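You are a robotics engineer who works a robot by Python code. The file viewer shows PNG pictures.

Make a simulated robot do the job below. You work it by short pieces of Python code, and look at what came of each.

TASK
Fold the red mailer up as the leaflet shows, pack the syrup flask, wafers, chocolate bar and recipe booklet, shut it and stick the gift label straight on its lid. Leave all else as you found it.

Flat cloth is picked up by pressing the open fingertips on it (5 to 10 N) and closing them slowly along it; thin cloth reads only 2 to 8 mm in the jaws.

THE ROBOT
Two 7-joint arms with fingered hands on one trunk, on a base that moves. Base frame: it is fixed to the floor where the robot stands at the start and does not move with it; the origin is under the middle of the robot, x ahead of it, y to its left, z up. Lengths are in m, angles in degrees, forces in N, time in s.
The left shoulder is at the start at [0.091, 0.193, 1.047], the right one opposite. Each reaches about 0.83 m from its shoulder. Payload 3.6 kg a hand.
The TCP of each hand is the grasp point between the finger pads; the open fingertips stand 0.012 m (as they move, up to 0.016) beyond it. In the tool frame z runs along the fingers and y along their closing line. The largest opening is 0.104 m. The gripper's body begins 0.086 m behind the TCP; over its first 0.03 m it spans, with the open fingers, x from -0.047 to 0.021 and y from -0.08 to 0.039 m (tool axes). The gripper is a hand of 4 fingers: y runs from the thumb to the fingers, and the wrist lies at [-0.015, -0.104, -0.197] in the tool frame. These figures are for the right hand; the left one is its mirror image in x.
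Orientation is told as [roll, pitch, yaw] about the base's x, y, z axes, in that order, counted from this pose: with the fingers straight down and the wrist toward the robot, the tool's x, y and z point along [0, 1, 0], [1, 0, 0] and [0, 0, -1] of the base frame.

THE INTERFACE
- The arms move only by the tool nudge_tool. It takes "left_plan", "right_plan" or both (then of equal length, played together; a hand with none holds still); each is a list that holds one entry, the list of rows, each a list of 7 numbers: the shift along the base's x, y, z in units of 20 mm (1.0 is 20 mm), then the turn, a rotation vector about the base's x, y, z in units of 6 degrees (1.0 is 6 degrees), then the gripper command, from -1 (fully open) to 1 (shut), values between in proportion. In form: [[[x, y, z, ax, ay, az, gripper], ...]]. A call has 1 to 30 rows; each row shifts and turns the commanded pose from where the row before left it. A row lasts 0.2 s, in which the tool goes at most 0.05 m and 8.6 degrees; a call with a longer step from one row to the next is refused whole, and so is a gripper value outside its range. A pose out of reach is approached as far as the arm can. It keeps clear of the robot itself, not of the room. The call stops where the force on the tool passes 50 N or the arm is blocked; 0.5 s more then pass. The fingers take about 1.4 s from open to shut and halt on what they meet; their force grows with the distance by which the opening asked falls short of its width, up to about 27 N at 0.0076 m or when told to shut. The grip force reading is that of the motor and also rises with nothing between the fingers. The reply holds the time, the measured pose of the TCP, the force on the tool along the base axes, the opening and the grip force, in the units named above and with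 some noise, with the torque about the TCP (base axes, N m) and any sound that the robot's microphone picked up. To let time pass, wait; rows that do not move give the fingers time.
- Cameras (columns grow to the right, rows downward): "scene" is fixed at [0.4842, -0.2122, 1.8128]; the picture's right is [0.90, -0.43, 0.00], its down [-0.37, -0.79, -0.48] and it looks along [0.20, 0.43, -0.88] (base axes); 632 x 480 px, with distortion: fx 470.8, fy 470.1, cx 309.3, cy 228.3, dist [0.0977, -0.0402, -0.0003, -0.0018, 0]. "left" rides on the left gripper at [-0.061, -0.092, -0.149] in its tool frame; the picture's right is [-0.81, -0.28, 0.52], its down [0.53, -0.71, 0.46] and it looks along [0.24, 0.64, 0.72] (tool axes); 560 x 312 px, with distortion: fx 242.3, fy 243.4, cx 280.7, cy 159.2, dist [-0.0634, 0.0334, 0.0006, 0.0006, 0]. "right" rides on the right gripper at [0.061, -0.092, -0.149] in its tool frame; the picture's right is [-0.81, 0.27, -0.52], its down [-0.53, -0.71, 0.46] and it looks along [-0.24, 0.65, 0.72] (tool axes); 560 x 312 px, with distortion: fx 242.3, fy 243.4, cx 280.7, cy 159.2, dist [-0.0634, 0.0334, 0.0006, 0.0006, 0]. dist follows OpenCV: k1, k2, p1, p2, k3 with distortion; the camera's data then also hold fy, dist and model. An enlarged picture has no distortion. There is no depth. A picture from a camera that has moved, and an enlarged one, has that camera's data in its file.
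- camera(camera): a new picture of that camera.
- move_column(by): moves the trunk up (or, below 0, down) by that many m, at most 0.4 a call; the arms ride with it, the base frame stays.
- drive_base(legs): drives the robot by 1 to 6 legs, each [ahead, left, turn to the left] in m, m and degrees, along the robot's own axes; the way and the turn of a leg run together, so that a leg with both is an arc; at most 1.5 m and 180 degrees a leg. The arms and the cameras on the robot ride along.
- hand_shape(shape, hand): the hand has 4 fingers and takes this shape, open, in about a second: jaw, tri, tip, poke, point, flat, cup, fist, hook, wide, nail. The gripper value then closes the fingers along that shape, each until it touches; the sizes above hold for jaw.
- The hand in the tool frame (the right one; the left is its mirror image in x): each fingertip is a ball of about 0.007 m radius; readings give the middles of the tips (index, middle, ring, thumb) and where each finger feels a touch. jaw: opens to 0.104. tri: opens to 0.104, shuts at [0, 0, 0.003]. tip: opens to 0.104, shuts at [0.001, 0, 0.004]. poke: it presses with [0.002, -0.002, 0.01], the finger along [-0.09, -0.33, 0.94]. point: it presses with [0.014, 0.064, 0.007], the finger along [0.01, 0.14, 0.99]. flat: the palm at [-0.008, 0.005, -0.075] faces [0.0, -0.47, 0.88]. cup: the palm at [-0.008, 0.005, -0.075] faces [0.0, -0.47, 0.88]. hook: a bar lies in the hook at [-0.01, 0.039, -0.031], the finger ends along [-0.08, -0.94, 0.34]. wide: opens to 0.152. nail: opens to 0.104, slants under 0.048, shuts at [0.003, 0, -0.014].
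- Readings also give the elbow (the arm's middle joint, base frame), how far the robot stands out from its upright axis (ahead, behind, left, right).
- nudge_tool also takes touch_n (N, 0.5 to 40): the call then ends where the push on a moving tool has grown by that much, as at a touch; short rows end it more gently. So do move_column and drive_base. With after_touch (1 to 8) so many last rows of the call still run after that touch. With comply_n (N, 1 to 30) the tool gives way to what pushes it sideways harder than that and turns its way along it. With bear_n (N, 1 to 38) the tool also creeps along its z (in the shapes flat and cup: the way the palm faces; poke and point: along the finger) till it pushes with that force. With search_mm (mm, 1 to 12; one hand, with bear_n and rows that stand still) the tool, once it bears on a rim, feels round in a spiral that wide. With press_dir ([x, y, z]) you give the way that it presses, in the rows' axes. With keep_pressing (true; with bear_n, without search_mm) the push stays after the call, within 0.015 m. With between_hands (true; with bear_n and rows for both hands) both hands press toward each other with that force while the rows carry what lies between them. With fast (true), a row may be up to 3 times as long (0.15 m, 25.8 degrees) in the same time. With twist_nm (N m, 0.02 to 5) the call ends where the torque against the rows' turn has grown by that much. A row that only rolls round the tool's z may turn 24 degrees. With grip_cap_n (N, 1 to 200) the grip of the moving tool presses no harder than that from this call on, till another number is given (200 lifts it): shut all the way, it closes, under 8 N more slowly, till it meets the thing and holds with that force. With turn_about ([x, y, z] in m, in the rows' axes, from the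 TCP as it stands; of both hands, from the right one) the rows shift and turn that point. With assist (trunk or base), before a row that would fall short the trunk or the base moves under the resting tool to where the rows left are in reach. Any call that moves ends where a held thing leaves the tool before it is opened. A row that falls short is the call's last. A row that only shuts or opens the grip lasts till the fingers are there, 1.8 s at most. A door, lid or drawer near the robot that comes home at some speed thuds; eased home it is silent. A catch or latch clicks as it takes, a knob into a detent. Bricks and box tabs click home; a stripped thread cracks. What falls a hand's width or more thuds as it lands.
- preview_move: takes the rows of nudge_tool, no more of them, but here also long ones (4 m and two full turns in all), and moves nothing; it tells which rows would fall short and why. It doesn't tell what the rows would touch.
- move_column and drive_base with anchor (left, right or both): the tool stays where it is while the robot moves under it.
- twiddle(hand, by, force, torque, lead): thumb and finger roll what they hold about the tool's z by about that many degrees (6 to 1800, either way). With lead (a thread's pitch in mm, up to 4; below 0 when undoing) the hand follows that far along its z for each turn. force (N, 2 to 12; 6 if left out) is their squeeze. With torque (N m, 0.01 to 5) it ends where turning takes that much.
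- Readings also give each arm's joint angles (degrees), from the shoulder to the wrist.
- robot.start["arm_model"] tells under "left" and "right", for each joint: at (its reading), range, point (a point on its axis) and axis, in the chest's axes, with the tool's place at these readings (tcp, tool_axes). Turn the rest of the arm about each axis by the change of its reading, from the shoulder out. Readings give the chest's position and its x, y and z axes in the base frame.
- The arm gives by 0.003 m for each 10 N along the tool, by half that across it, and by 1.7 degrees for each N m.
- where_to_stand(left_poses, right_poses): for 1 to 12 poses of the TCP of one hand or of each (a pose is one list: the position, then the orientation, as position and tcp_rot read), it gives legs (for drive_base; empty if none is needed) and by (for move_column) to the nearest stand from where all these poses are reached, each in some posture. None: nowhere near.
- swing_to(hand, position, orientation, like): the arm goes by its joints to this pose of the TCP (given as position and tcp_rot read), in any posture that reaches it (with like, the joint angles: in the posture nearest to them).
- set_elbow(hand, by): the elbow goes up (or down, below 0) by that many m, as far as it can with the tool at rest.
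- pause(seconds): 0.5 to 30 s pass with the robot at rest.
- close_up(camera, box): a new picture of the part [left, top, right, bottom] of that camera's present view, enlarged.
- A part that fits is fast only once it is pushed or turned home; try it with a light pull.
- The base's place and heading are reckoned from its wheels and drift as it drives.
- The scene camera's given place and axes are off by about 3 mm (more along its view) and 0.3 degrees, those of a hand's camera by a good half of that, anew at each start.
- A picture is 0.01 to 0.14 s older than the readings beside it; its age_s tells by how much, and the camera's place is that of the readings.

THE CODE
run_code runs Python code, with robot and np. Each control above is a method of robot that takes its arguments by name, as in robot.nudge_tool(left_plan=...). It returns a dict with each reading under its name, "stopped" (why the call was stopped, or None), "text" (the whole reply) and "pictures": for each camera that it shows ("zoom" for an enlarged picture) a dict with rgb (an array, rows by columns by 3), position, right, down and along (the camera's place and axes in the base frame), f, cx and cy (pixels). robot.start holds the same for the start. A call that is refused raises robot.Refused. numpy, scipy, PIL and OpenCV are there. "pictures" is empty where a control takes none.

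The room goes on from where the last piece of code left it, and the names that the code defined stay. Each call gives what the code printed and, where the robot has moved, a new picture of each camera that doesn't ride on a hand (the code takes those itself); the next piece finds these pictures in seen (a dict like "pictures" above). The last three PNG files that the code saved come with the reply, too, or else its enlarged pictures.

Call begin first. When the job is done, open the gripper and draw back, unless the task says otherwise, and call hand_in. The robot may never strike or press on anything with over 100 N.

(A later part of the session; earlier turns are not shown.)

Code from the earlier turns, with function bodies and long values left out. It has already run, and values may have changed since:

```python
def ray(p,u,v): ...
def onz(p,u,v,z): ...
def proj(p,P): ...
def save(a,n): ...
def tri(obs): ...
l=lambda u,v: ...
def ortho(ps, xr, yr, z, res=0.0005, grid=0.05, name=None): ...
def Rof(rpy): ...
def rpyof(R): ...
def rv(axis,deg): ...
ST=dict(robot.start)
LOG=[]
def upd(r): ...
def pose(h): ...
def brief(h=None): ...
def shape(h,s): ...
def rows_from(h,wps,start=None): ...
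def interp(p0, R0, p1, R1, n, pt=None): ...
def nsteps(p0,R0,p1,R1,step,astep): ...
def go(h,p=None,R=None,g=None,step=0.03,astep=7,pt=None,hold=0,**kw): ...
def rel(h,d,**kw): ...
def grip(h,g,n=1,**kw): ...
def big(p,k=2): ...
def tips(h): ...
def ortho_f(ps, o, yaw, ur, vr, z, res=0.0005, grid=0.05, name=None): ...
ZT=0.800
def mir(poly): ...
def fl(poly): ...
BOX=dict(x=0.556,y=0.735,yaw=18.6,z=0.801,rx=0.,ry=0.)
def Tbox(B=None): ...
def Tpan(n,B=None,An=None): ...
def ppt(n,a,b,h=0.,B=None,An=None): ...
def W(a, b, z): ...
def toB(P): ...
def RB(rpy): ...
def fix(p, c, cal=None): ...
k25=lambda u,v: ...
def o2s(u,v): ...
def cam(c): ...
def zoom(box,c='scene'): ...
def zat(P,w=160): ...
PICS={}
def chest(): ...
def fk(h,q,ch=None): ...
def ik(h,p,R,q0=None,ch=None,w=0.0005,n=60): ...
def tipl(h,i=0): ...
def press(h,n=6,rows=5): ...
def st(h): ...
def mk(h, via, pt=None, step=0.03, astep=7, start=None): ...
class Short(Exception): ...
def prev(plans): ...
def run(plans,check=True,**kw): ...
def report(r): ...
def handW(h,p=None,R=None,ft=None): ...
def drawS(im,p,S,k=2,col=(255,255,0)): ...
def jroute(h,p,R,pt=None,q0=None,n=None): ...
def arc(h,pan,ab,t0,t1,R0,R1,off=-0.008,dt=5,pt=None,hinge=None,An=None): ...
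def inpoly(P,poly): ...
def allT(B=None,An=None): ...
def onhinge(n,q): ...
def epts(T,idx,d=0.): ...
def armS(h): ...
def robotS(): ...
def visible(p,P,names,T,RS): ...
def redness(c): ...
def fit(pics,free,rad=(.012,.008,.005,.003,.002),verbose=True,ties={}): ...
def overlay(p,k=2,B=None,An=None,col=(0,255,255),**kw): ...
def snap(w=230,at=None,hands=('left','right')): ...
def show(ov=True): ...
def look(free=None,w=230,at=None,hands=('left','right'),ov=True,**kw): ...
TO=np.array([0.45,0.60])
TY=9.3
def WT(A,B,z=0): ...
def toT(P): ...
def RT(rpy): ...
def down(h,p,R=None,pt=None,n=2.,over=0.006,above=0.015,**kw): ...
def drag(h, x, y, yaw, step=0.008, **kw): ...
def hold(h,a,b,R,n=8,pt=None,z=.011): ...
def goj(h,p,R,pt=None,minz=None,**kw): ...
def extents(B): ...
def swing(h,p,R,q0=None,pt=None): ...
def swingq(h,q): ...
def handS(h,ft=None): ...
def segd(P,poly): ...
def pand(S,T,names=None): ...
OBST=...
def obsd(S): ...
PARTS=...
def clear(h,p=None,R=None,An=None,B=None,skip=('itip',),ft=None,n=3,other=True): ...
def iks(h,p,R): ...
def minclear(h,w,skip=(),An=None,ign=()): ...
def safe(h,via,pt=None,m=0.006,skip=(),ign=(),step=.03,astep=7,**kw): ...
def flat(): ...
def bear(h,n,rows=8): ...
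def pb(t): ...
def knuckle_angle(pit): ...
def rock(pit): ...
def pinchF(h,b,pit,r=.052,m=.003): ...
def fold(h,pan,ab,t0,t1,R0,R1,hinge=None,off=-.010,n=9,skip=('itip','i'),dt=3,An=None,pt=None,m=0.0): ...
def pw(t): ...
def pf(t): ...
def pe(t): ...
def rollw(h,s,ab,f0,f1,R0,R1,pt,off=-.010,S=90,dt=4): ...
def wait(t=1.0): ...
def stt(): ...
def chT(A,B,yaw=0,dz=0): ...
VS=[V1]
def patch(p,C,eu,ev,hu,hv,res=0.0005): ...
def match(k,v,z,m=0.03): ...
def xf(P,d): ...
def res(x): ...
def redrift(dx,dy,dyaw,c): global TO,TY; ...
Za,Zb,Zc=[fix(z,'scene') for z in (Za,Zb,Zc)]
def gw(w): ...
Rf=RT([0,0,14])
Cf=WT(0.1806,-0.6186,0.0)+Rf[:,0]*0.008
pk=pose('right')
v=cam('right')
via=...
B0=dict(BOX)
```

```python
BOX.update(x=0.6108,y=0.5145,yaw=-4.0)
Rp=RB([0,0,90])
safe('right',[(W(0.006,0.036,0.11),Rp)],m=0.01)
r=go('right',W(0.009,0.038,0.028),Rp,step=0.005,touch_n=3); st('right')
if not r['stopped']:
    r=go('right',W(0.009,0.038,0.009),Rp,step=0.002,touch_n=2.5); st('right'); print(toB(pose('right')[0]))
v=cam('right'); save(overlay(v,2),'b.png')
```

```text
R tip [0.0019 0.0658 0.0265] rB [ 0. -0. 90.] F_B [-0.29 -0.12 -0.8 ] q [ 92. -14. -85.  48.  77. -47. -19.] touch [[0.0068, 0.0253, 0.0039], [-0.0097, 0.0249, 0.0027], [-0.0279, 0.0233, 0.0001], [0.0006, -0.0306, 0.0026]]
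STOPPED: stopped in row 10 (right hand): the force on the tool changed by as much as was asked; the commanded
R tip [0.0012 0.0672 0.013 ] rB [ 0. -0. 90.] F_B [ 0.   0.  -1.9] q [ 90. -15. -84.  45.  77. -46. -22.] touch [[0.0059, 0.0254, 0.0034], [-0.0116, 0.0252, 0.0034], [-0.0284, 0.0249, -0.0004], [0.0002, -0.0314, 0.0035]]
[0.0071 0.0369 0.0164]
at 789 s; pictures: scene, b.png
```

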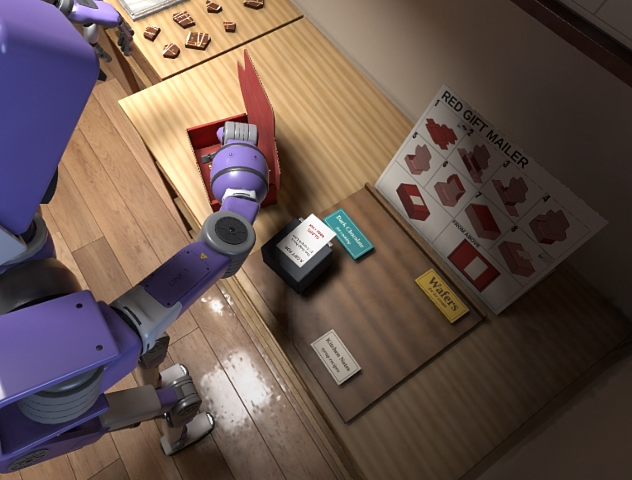

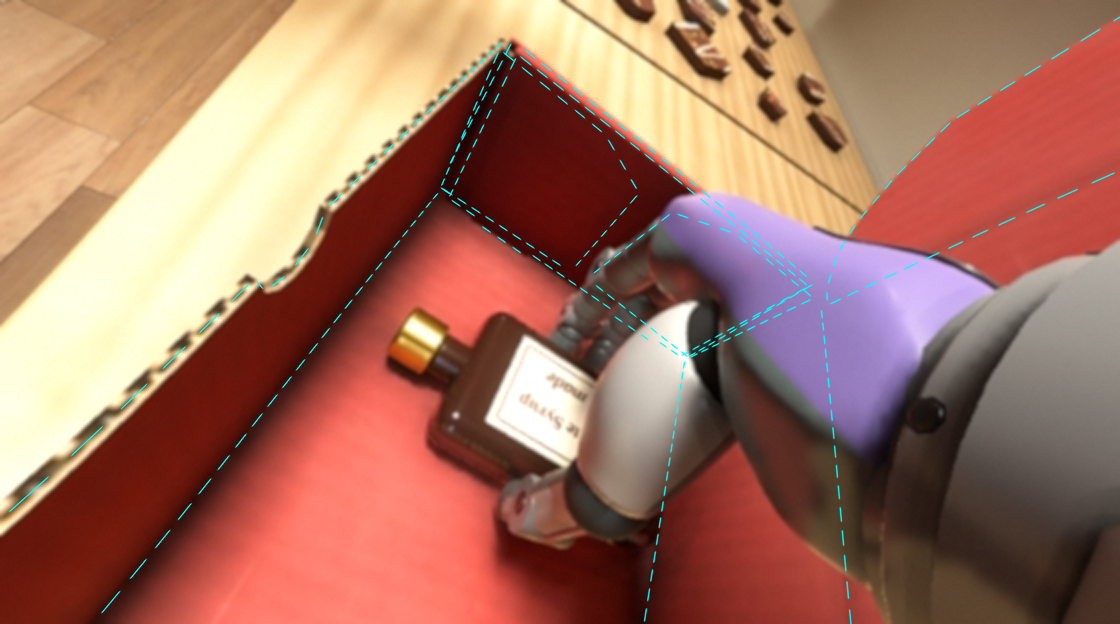

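```python
go('right',W(0.013,0.039,0.0165),Rp); go('right',W(0.013,0.039,0.0138),Rp); wait(0.5); st('right'); print(toB(pose('right')[0]),ST['right_mean force'])
grip('right',gw(0.066),2); st('right')
go('right',W(0.008,0.036,0.05),Rp,step=0.008,touch_n=4); go('right',W(-0.005,0.02,0.13),Rp,step=0.02)
v=cam('right'); save(overlay(v,2),'b.png')
```

```text
R tip [0.0074 0.0695 0.0121] rB [-0.  0. 90.] F_B [1.48 0.4  3.2 ] q [ 90. -16. -83.  41.  78. -46. -25.] touch [[0.005, 0.0251, 0.0041], [-0.0113, 0.0248, 0.0039], [-0.0272, 0.0246, -0.0001], [0.0004, -0.0312, 0.0027]]
[0.0134 0.0392 0.0157] [1.26, -0.02, 3.26]
R tip [0.0081 0.0789 0.0118] rB [-0.  0. 90.] F_B [ 0.02 -0.3   0.5 ] q [ 91. -16. -83.  41.  78. -46. -25.] touch None
at 796 s; pictures: scene, b.png
```

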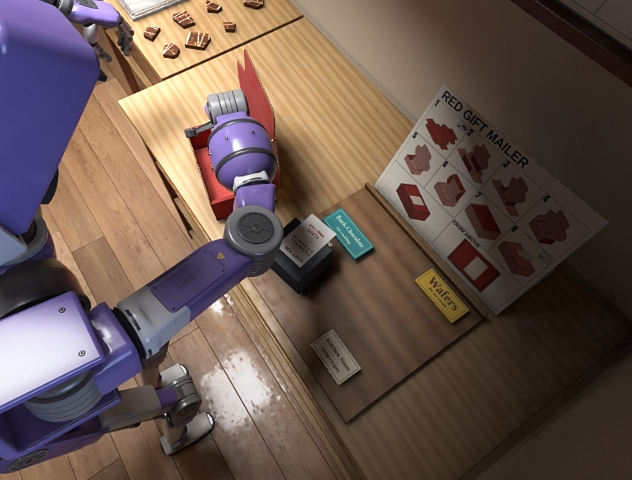

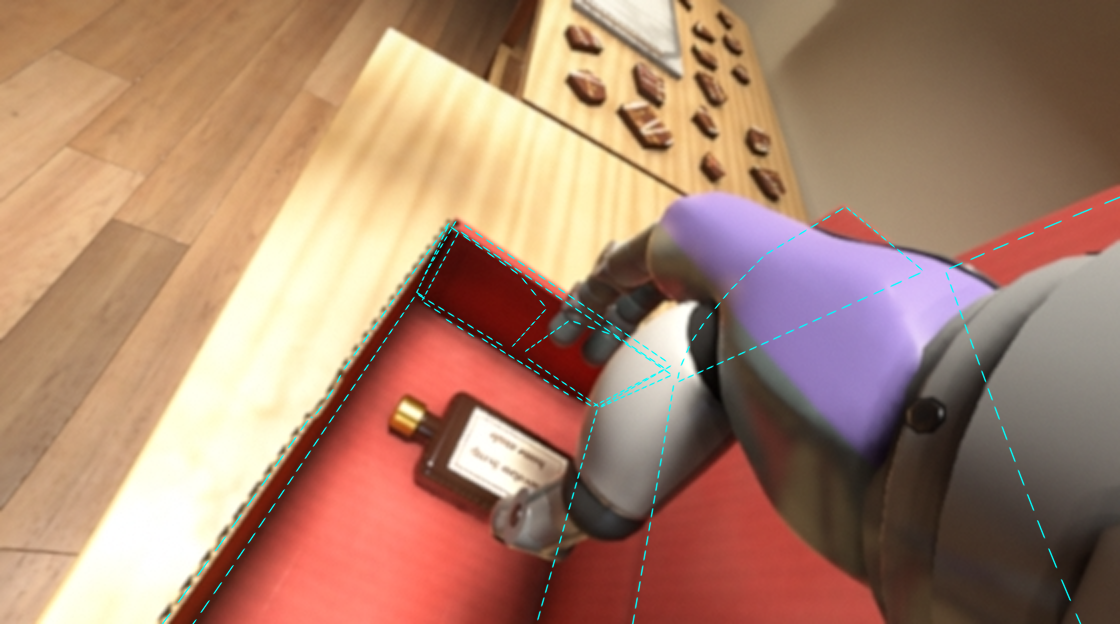

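```python
for u,v_,z in [(552,404,0.012),(330,182,0.012),(200,22,0.012),(557,398,0.027),(583,377,0.027),(560,320,0.0),(632,393,0.0),(400,122,0.0)]:
    print(u,v_,z,toT(onz(Zc,u,v_,ZT+z)).round(3))
via=[(W(-0.025,-0.16,0.15),RB([0,0,80])),(WT(0.08,-0.45,0.16),RT([0,0,40])),(WT(0.22,-0.64,0.14),RT([0,0,0]))]
safe('right',via,m=0.02)
shape('right','tri'); grip('right',gw(0.068),1); print(ST['right_fingertips'],ST['right_grip_width'])
Rw=RT([0,0,0.3])
print(clear('right',WT(0.3586,-0.673,0.025),Rw,skip=(),n=4)); S=handW('right',WT(0.3586,-0.673,0.025),Rw); print([(n,round(toT(s[:3])[0]+s[3],3),round(s[2]-ZT,3)) for n,s in zip(PARTS,S) if toT(s[:3])[0]+s[3]>0.405])
safe('right',[(WT(0.345,-0.69,0.075),Rw)],m=0.005); wait(0.5)
v=cam('right'); o2=ortho_f([v],TO,TY,(0.26,0.46),(-0.76,-0.54),ZT+0.0228,res=0.0004,grid=0.02); save(o2,'a.png'); save(big(v),'b.png')
save(zat(WT(0.38,-0.68,0.05),130)['rgb'],'c.png')
```

```text
552 404 0.012 [ 0.4   -0.762  0.012]
330 182 0.012 [ 0.392 -0.658  0.012]
200 22 0.012 [ 0.395 -0.584  0.012]
557 398 0.027 [ 0.395 -0.762  0.027]
583 377 0.027 [ 0.408 -0.761  0.027]
560 320 0.0 [ 0.429 -0.74   0.   ]
632 393 0.0 [ 0.431 -0.774  0.   ]
400 122 0.0 [ 0.435 -0.653  0.   ]
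[[0.0096, 0.0417, 0.0034], [-0.009, 0.0418, 0.0041], [-0.0243, -0.0071, -0.0547], [0.0004, -0.0418, 0.0028]] 0.0681
leaflet/m:-4 board/mtip:-4 table/mtip:13 disp/cam:134
[('i', np.float64(0.41), np.float64(0.072)), ('i', np.float64(0.419), np.float64(0.066)), ('i', np.float64(0.416), np.float64(0.057)), ('i', np.float64(0.414), np.float64(0.048)), ('itip', np.float64(0.412), np.float64(0.039)), ('itip', np.float64(0.41), np.float64(0.03)), ('itip', np.float64(0.408), np.float64(0.022)), ('m', np.float64(0.407), np.float64(0.076)), ('m', np.float64(0.416), np.float64(0.07)), ('m', np.float64(0.424), np.float64(0.063)), ('m', np.float64(0.421), np.float64(0.055)), ('m', np.float64(0.418), np.float64(0.046)), ('mtip', np.float64(0.414), np.float64(0.038)), ('mtip', np.float64(0.411), np.float64(0.029)), ('mtip', np.float64(0.408), np.float64(0.021))]
at 806 s; pictures: scene, a.png, b.png, c.png
```

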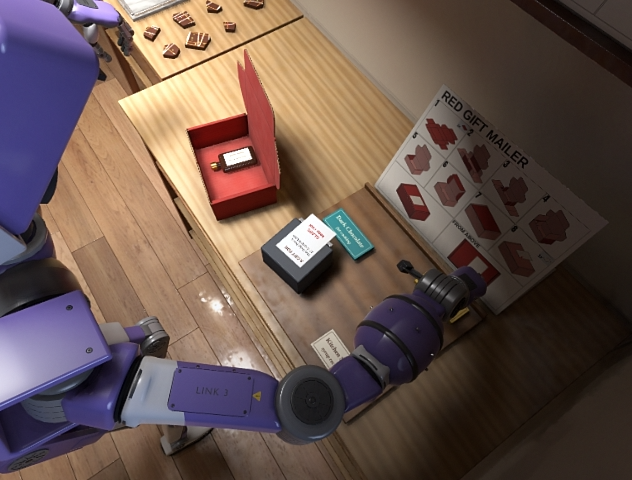

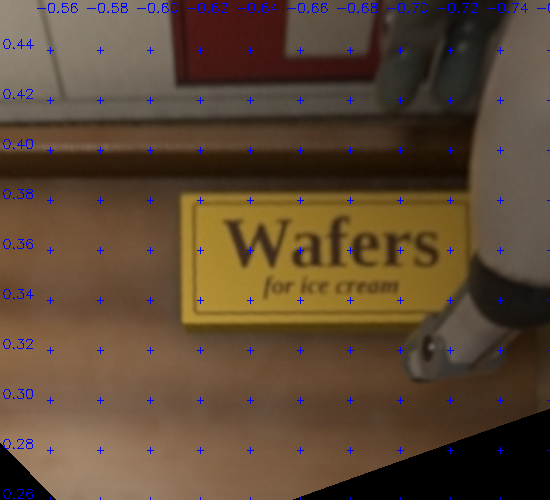

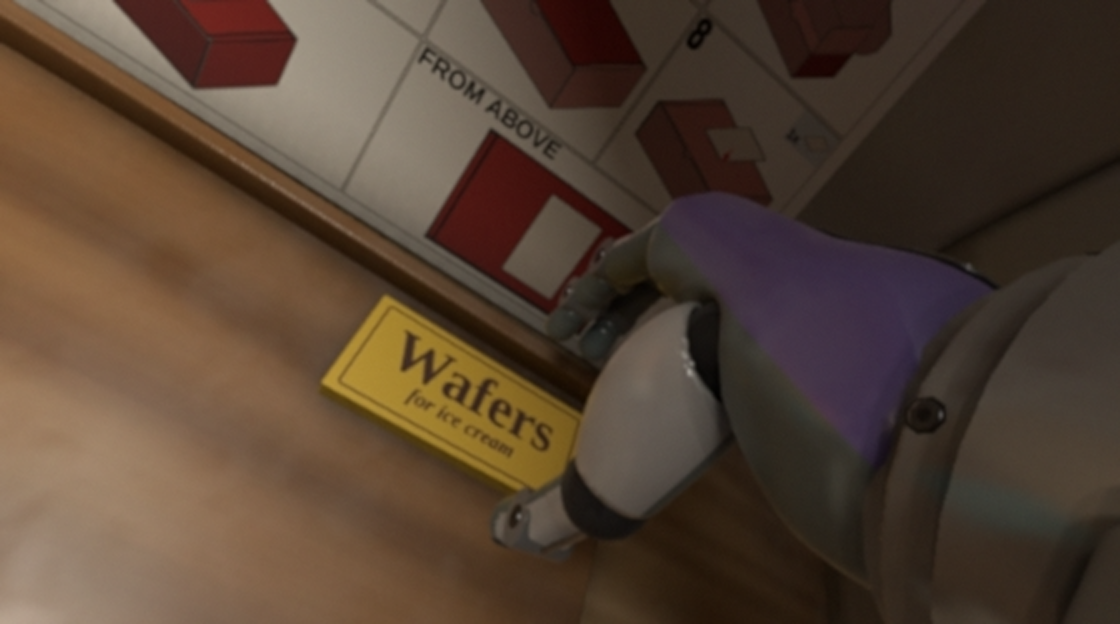

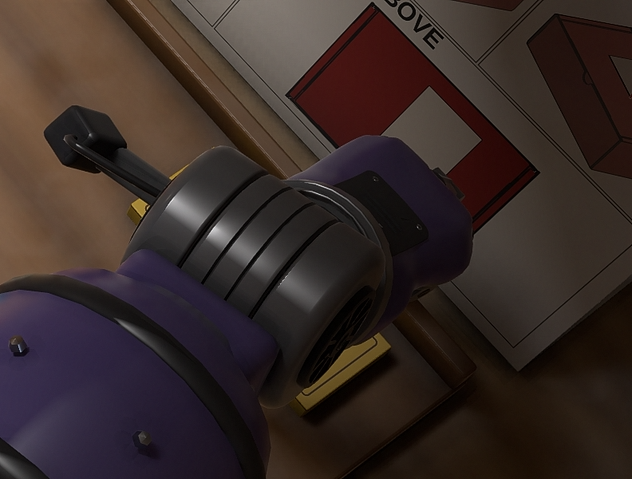

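```python
y_t=0.0418
go('right',WT(0.3868-y_t,-0.672,0.05),Rw,step=0.015)
r=go('right',WT(0.3868-y_t,-0.672,0.024),Rw,step=0.002,touch_n=1.5); print([toT(t).round(4) for t in tips('right')],ST.get('right_touch'),ST['right_wrist_force'])
v=cam('right'); save(big(v),'b.png')
```

```text
STOPPED: stopped in row 11 (right hand): the force on the tool changed by as much as was asked; the commanded
[array([ 0.3872, -0.6613,  0.0291]), array([ 0.3862, -0.6798,  0.0275]), array([ 0.3385, -0.6958,  0.0869]), array([ 0.303 , -0.6714,  0.0293])] [[0.0089, 0.0378, 0.0091], [-0.0089, 0.0435, 0.0058], None, None] [0.2, -0.1, 1.5]
at 809 s; pictures: scene, b.png
```

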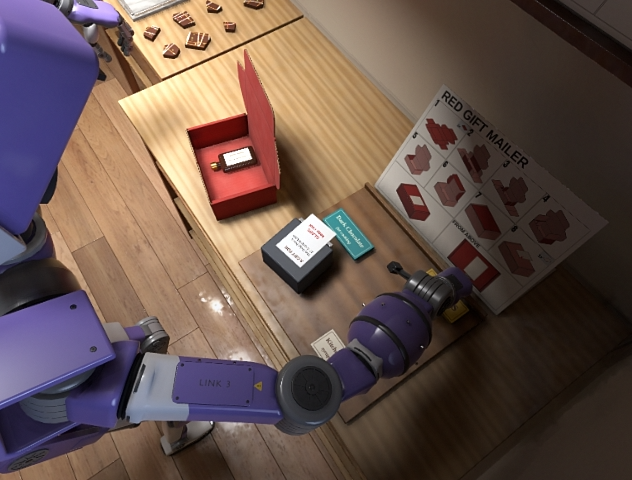

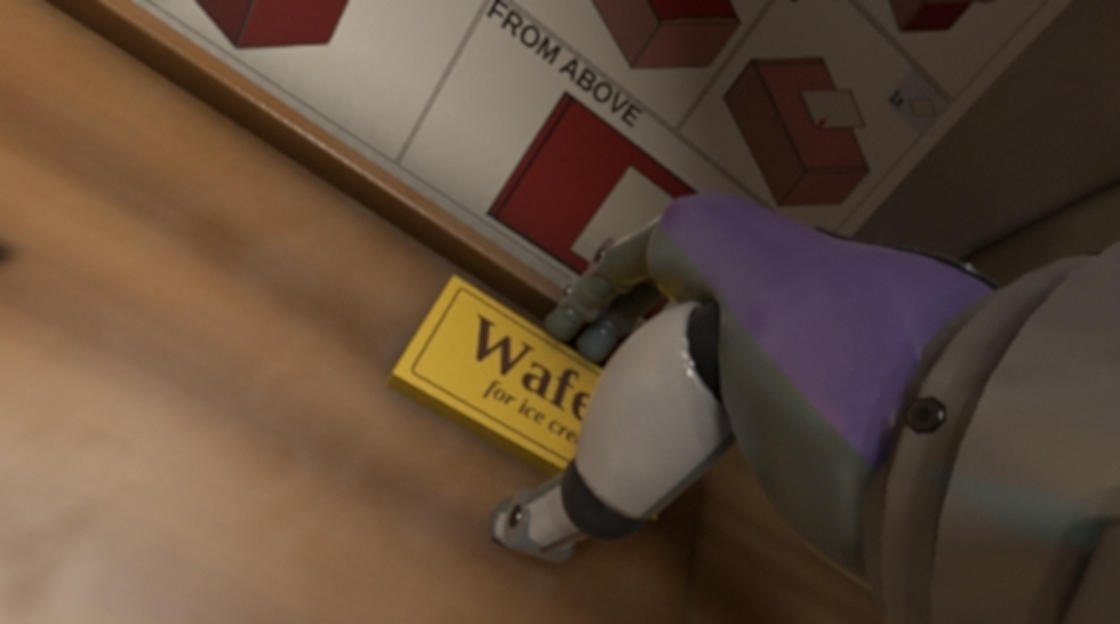

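```python
p0=toT(pose('right')[0])
r=run({'right':[(WT(p0[0]-d,p0[1],p0[2]-min(d*0.25,0.001)),Rw,None) for d in np.arange(0.003,0.031,0.003)]},touch_n=6); print([toT(t).round(4) for t in tips('right')],ST.get('right_touch'),ST['right_wrist_force'])
go('right',pose('right')[0]+[0,0,0.03],Rw,step=0.01); wait(0.5)
v=cam('right'); o2=ortho_f([v],TO,TY,(0.26,0.46),(-0.76,-0.54),ZT+0.0228,res=0.0004,grid=0.02); save(o2,'a.png'); save(big(v),'b.png')
```

```text
[array([ 0.3537, -0.66  ,  0.0284]), array([ 0.3547, -0.6782,  0.0274]), array([ 0.3073, -0.6938,  0.0871]), array([ 0.2716, -0.6698,  0.0295])] [[0.0089, 0.0378, 0.0091], [-0.0089, 0.0435, 0.0058], None, None] [0.4, 0.3, -0.3]
at 814 s; pictures: scene, a.png, b.png
```

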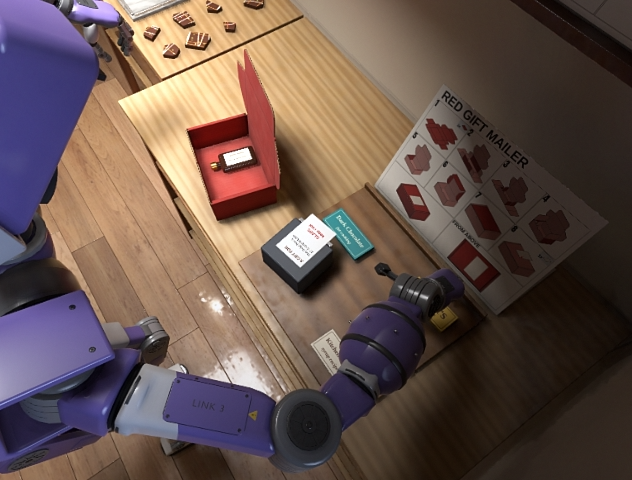

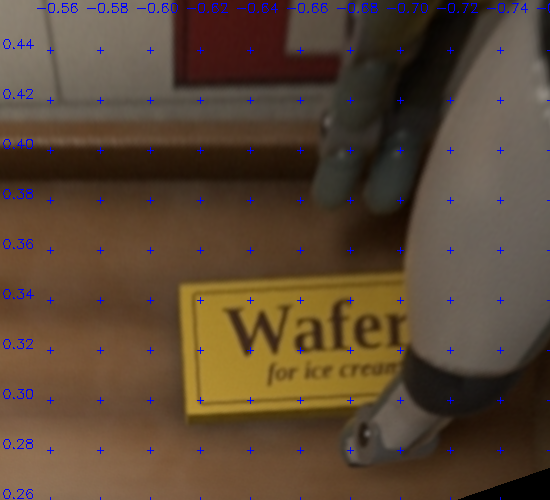

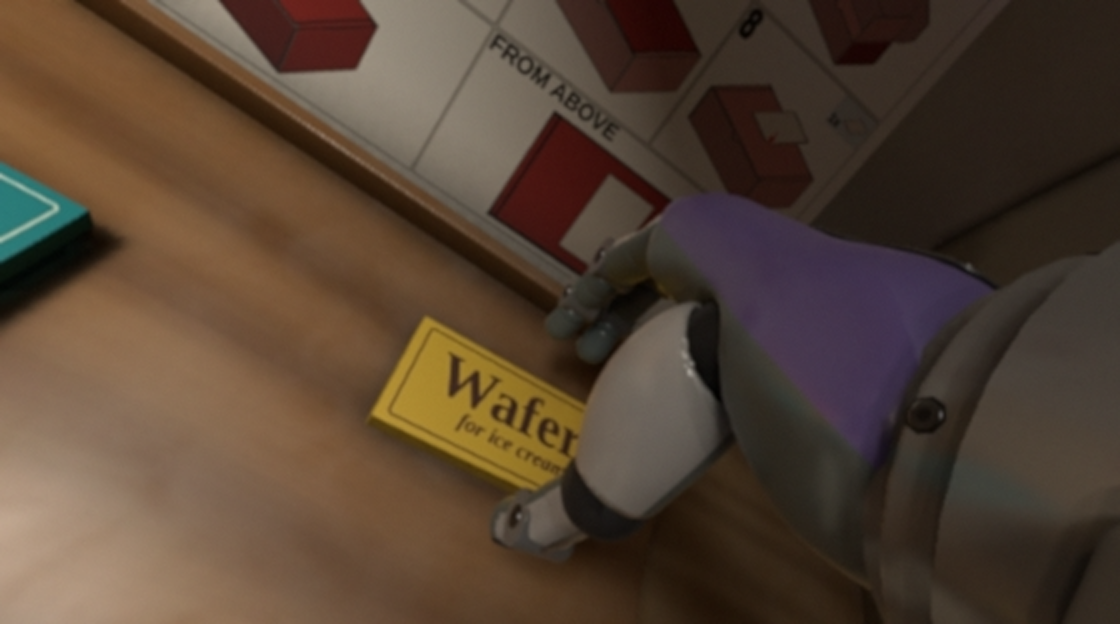

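```python
def pick(A,B,yaw,cap,zb=0.012):
    R=RT([0,0,yaw]); go('right',WT(A,B,zb+0.04),R,step=0.02); go('right',WT(A,B,zb+0.024),R,step=0.01,touch_n=2)
    r=go('right',WT(A,B,zb+0.006),R,step=0.002,touch_n=2); p=pose('right')[0]; print('touch z',toT(p)[2].round(4),r.get('right_touch'))
    if toT(p)[2]>zb+0.016: raise Short('touched early')
    go('right',WT(A,B,min(toT(p)[2]+0.0005,zb+0.0128)),R)
    r=grip('right',1.0,2,grip_cap_n=cap); brief('right'); print(r.get('right_touch')); pk=pose('right')[0]
    go('right',pk+[0,0,0.03],R,step=0.006); wait(0.6); brief('right'); print(ST['right_mean force'],LOG[-1].get('right_touch'))
    return toT(pk)[2]-zb
hz=pick(0.3243,-0.672,3.2,7); print(hz)
v=cam('right'); save(big(v),'b.png')
```

```text
STOPPED: stopped in row 8 (right hand): the force on the tool changed by as much as was asked; the commanded 
touch z 0.0251 [None, [-0.0126, 0.0409, 0.0125], None, None]
R p [0.8813, -0.0007, 0.8228] r [0.3, -0.2, 12.9] F [0.4, -0.7, 0.4] T [-0.03, -0.03, 0.02] w 0.0463 gf 7.2 q [91.7, 45.0, -79.9, 58.9, 69.2, -38.9, 16.5]
[[0.009, 0.0248, 0.0032], [-0.0094, 0.0249, 0.0056], None, [0.0006, -0.0277, 0.0032]]
R p [0.8799, -0.0003, 0.8541] r [0.0, 0.2, 12.9] F [0.1, -0.3, -1.2] T [0.02, -0.01, -0.01] w 0.0457 gf 7.3 q [94.2, 47.0, -79.1, 63.0, 68.2, -43.1, 18.1]
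[-0.21, -0.17, -0.35] [[0.0086, 0.0244, 0.0036], [-0.0087, 0.0251, 0.0042], None, [-0.0002, -0.0268, 0.0028]]
0.010799999999999931
at 822 s; pictures: scene, b.png
```

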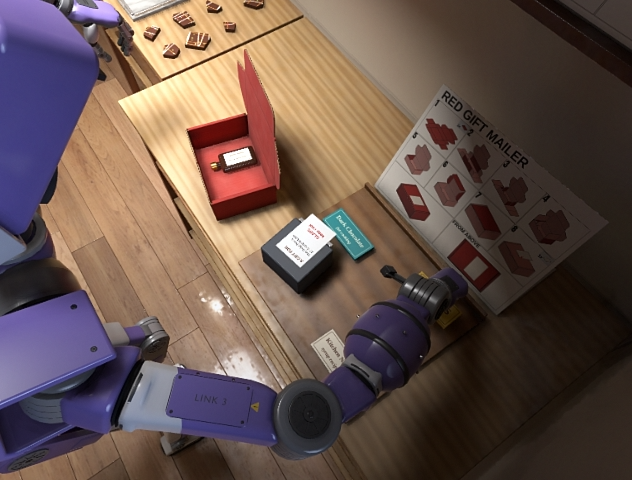

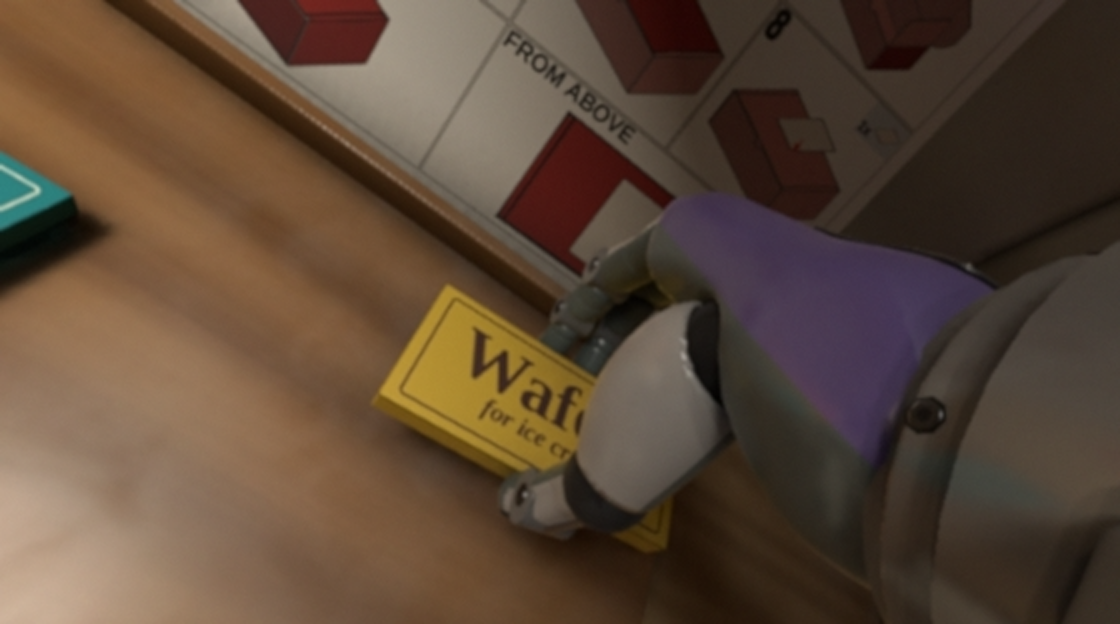

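```python
def place(a,b,zexp,wopen,via0,n=2.0):
    Rp=RB([0,0,90])
    via=via0+[(WT(0.08,-0.45,0.16),RT([0,0,40])),(W(-0.025,-0.16,0.15),RB([0,0,80])),(W(a-0.012,b,0.125),Rp)]
    safe('right',via,m=0.015,step=0.03); wait(0.5)
    safe('right',[(W(a-0.002,b,0.10),Rp)],m=0.004)
    r=go('right',W(a,b,zexp+0.012),Rp,step=0.005,touch_n=3); st('right')
    if r['stopped']: raise Short('early touch')
    r=go('right',W(a,b,zexp-0.006),Rp,step=0.0015,touch_n=n); print(toB(pose('right')[0]).round(4),ST['right_wrist_force'])
    return r
place(0.011,-0.042,0.0145,0.062,[(WT(0.25,-0.64,0.15),RT([0,0,5]))])
v=cam('right'); save(overlay(v,2),'b.png')
```

```text
R tip [ 0.0014 -0.0115  0.0243] rB [ 0.  0. 90.] F_B [-0.4  -0.03 -0.9 ] q [ 92.   4. -88.  72.  73. -47. -10.] touch [[0.0092, 0.0256, 0.0048], [-0.0089, 0.0243, 0.0039], None, [0.0011, -0.0271, 0.0034]]
STOPPED: stopped in row 7 (right hand): the force on the tool changed by as much as was asked; the commanded 
[ 0.011  -0.0407  0.0226] [-1.2, 0.0, 0.2]
at 834 s; pictures: scene, b.png
```

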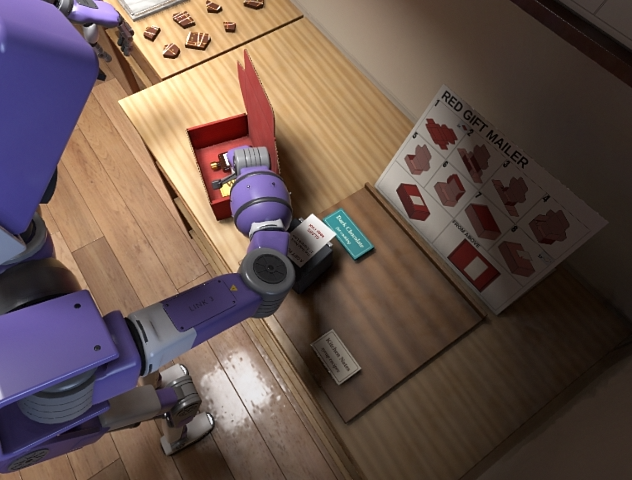

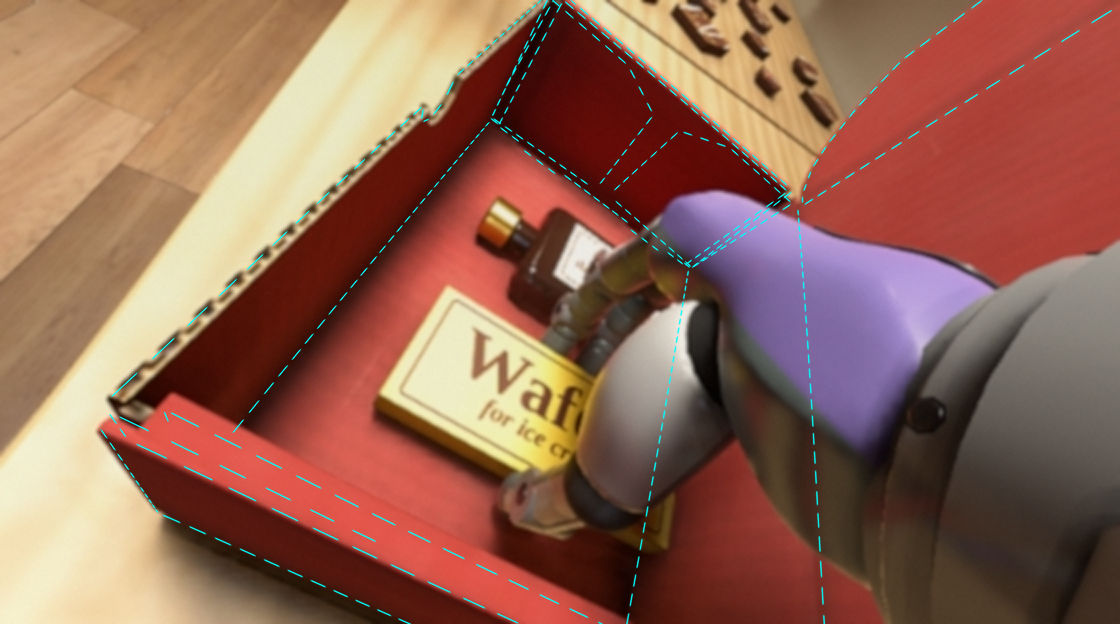

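```python
Rp=RB([0,0,88])
go('right',W(0.007,-0.040,0.0235),Rp); wait(0.5); st('right')
r=go('right',W(0.007,-0.040,0.008),Rp,step=0.0015,touch_n=2.5); print(toB(pose('right')[0]).round(4),ST['right_wrist_force'],r.get('right_touch'))
v=cam('right'); save(overlay(v,2),'b.png'); save(zat(W(0.03,-0.05,0.08),160)['rgb'],'a.png')
```

```text
R tip [ 0.0006 -0.0103  0.0193] rB [ 0. -0. 88.] F_B [-0.09 -0.21 -0.4 ] q [ 91.   4. -88.  73.  70. -46.  -6.] touch [[0.0085, 0.0251, 0.0041], [-0.0095, 0.0246, 0.0039], None, [0.0004, -0.027, 0.0032]]
STOPPED: stopped in row 7 (right hand): the force on the tool changed by as much as was asked; the commanded 
[ 0.0062 -0.0395  0.0168] [-0.1, 0.3, -0.4] [[0.0085, 0.0251, 0.0053], [-0.0089, 0.0248, 0.0037], None, [-0.0004, -0.0265, 0.0036]]
at 837 s; pictures: scene, b.png, a.png
```

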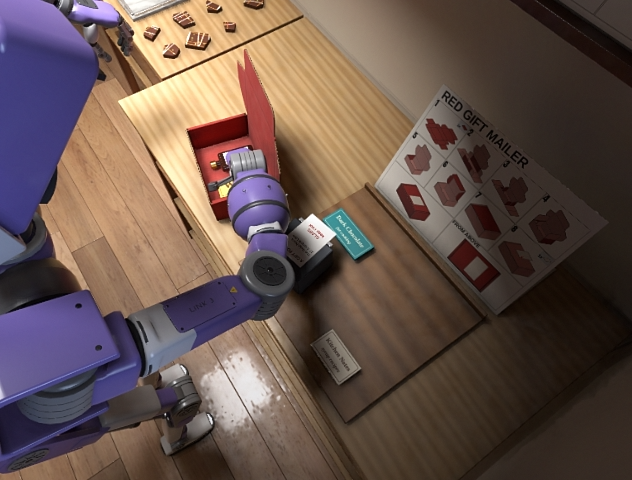

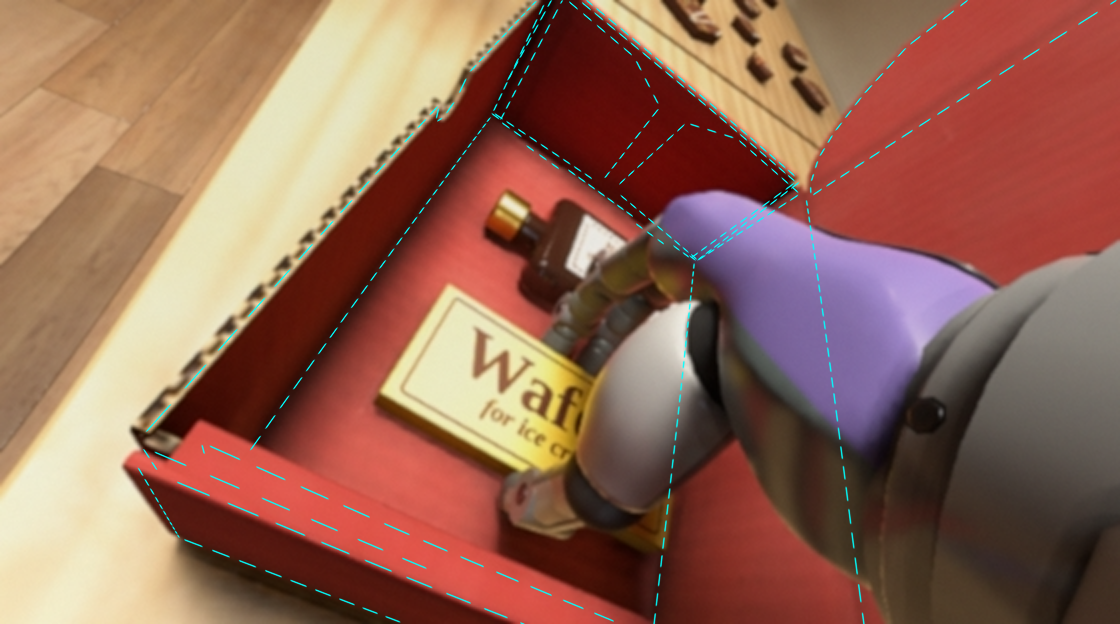

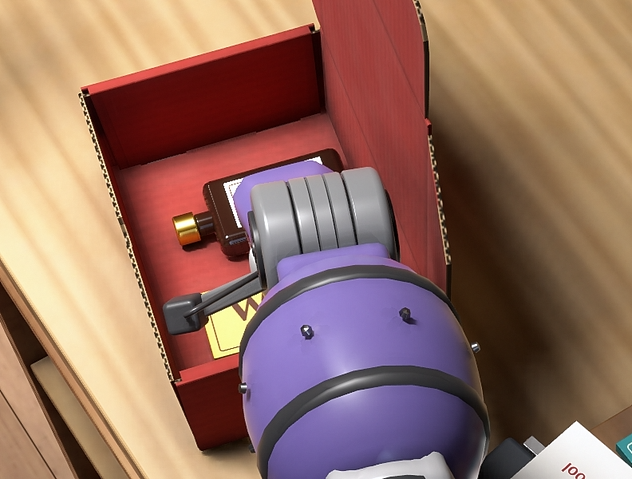

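```python
go('right',W(0.0065,-0.040,0.0135),Rp); wait(0.5); print(toB(pose('right')[0]).round(4),ST['right_mean force'])
grip('right',gw(0.060),2); st('right')
go('right',W(0.004,-0.040,0.05),Rp,step=0.008,touch_n=4); go('right',W(-0.005,-0.04,0.13),Rp,step=0.02)
via=[(W(-0.025,-0.16,0.15),RB([0,0,80])),(WT(0.08,-0.45,0.17),RT([0,0,40])),(WT(0.28,-0.50,0.15),RT([0,0,0]))]
safe('right',via,m=0.015); grip('right',gw(0.074),1)
look(None,w=170,at=W(0.0,0,0.04),hands=('right',))
o1=ortho_f([PICS['scene']],[BOX['x'],BOX['y']],BOX['yaw'],(-0.1,0.1),(-0.13,0.13),ZT+0.015,res=0.0004,grid=0.02); save(o1,'c.png')
```

```text
[ 0.0061 -0.0392  0.0166] [0.1, -1.24, 5.26]
R tip [-0.0019 -0.0024  0.0128] rB [ 0. -0. 88.] F_B [-0.27 -0.42 -0.1 ] q [ 90.   4. -88.  72.  69. -46.  -6.] touch [None, [-0.0089, 0.0597, -0.0089], None, None]
at 848 s; pictures: scene, a.png, b.png, c.png
```

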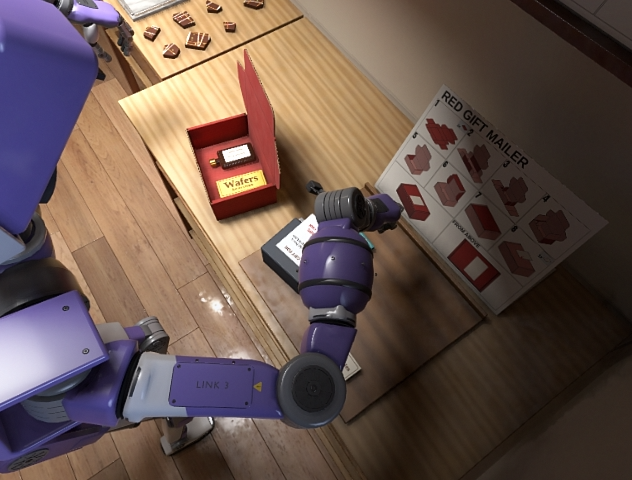

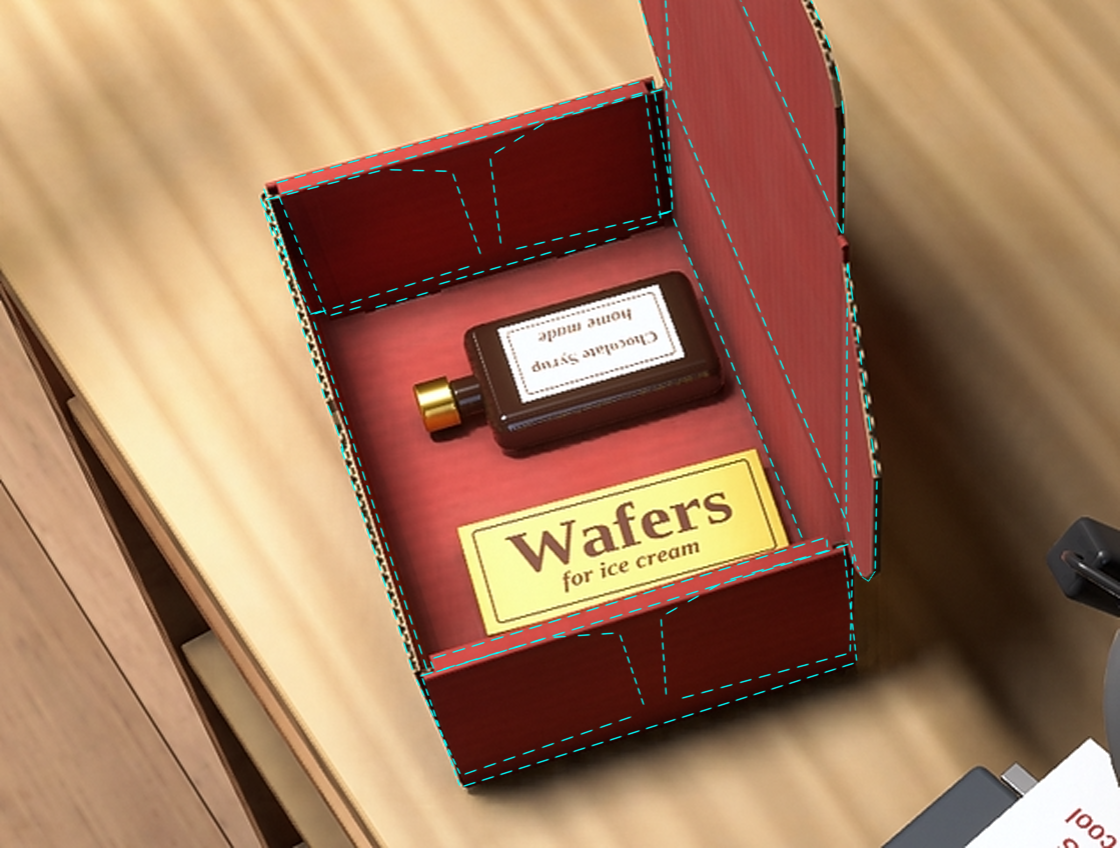

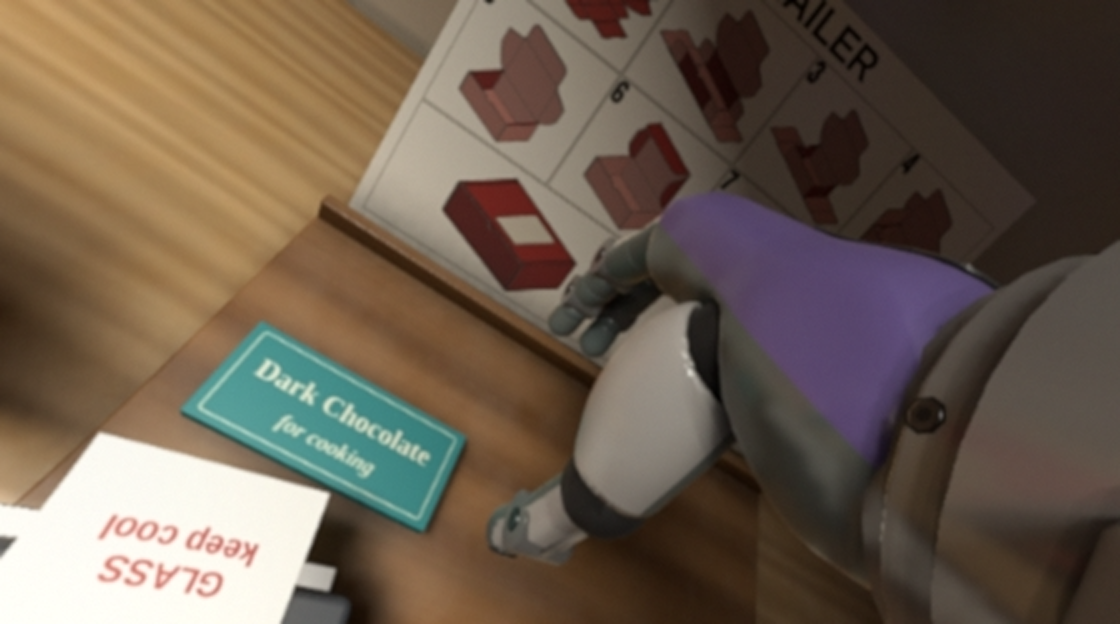

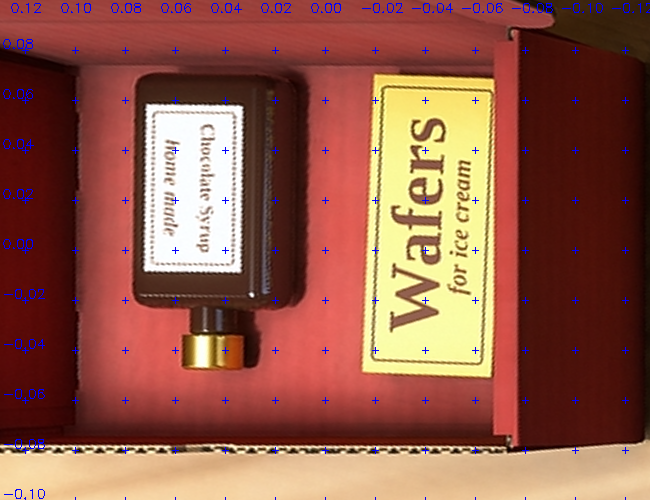

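```python
for u,v_ in [(203,108),(380,263),(212,421),(32,252),(225,106),(377,238)]: print(toT(onz(Za,u,v_,ZT+0.079)).round(3))
v=PICS['right']
# label height by triangulation
for (us,vs),(uh,vh) in [((278,89),(101/2,432/2)),((394,187),(331/2,492/2))]:
    X,e=tri([(Za,us,vs),(v,uh,vh)]);print(toT(X).round(4),e)
for (us,vs),(uh,vh) in [((278,89),(155/2,233/2)),((394,187),(282/2,287/2)),((222,347),(187/2,449/2))]:
    X,e=tri([(Za,us,vs),(VS[0],uh,vh)]);print(toT(X).round(4),e)
OBST['label']=((0.109,0.236),(-0.467,-0.368),(0.07,0.084)); OBST['disp']=((0.07,0.215),(-0.49,-0.345),(0,0.082)); OBST['board']=((0.03,0.41),(-0.77,-0.338),(0,0.012)); OBST['lip']=((0.394,0.41),(-0.77,-0.338),(0,0.028))
grip('right',-1,1); print(ST['right_fingertips'])
Rq=RT([0,12,90]); ptm=(tipl('right',0)+tipl('right',1))/2
for B_ in (-0.35,-0.42,-0.50): print(B_,clear('right',WT(0.28,B_,0.0205)-Rq@ptm,Rq,skip=('itip','mtip'),n=4), ik('right',WT(0.28,B_,0.0205)-Rq@ptm,Rq)[:2])
```

```text
[ 0.186 -0.356  0.079]
[ 0.208 -0.471  0.079]
[ 0.101 -0.492  0.079]
[ 0.078 -0.376  0.079]
[ 0.195 -0.361  0.079]
[ 0.214 -0.459  0.079]
[ 0.2159 -0.3741  0.0934] [0.7, 0.7]
[ 0.2317 -0.4461  0.0892] [0.8, 0.8]
[ 0.2179 -0.372   0.0887] [0.4, 0.4]
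[ 0.2356 -0.4427  0.0807] [0.2, 0.2]
[ 0.1238 -0.4651  0.0796] [0.1, 0.1]
[[0.0093, 0.0592, 0.003], [-0.0093, 0.0594, 0.0042], [-0.025, -0.0065, -0.0559], [-0.0002, -0.0586, 0.0007]]
-0.35 label/th:26 board/m:26 table/m:38 disp/th:47 (array([ 97.6302,   8.6214, -74.8858,  32.0362,  94.3014, -72.4974, -72.9092]), np.float64(2.460089888041177e-15))
-0.42 board/m:26 label/i:27 table/m:38 disp/palm:47 (array([ 97.0201,  16.996 , -74.1526,  35.5435,  96.0717, -74.6294, -77.6516]), np.float64(2.7194799110210365e-16))
-0.5 board/m:26 table/m:38 label/i:38 disp/i:48 (array([ 97.3676,  21.7649, -72.5066,  29.3695,  97.9686, -78.2896, -88.2232]), np.float64(2.6765716296286097e-14))
at 854 s; pictures: scene
```

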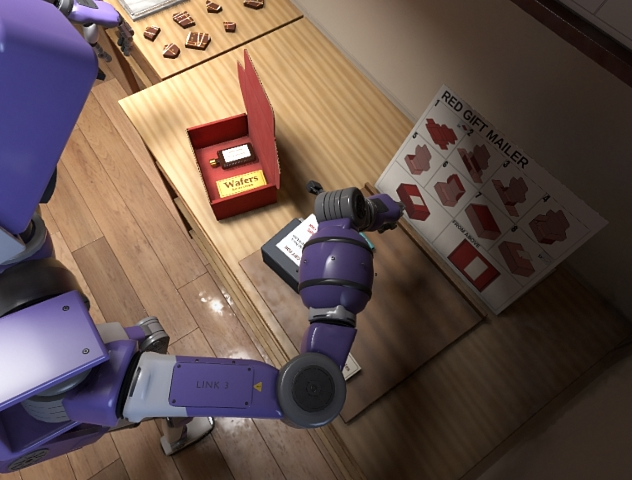

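```python
safe('right',[(WT(0.285,-0.40,0.15),RT([0,8,70])),(WT(0.279,-0.353,0.11),Rq)],pt=ptm,m=0.015)
r=safe('right',[(WT(0.279,-0.353,0.0215),Rq)],pt=ptm,m=0.01,skip=('itip','mtip'),step=0.006,touch_n=2.5); print([toT(t).round(4) for t in tips('right')])
if not r['stopped']:
    r=go('right',WT(0.279,-0.49,0.0215),Rq,pt=ptm,step=0.005,touch_n=4); print([toT(t).round(4) for t in tips('right')],ST['right_wrist_force'])
v=cam('right'); save(big(v),'b.png')
```

```text
[array([ 0.2707, -0.3529,  0.024 ]), array([ 0.2893, -0.3531,  0.0227]), array([ 0.3049, -0.4052,  0.0951]), array([ 0.2796, -0.4677,  0.0507])]
STOPPED: stopped in row 9 (right hand): the force on the tool changed by as much as was asked; the commanded 
[array([ 0.272 , -0.3925,  0.0265]), array([ 0.2901, -0.3916,  0.0248]), array([ 0.3052, -0.4419,  0.0968]), array([ 0.2801, -0.5041,  0.0516])] [1.4, -0.6, 2.5]
at 868 s; pictures: scene, b.png
```

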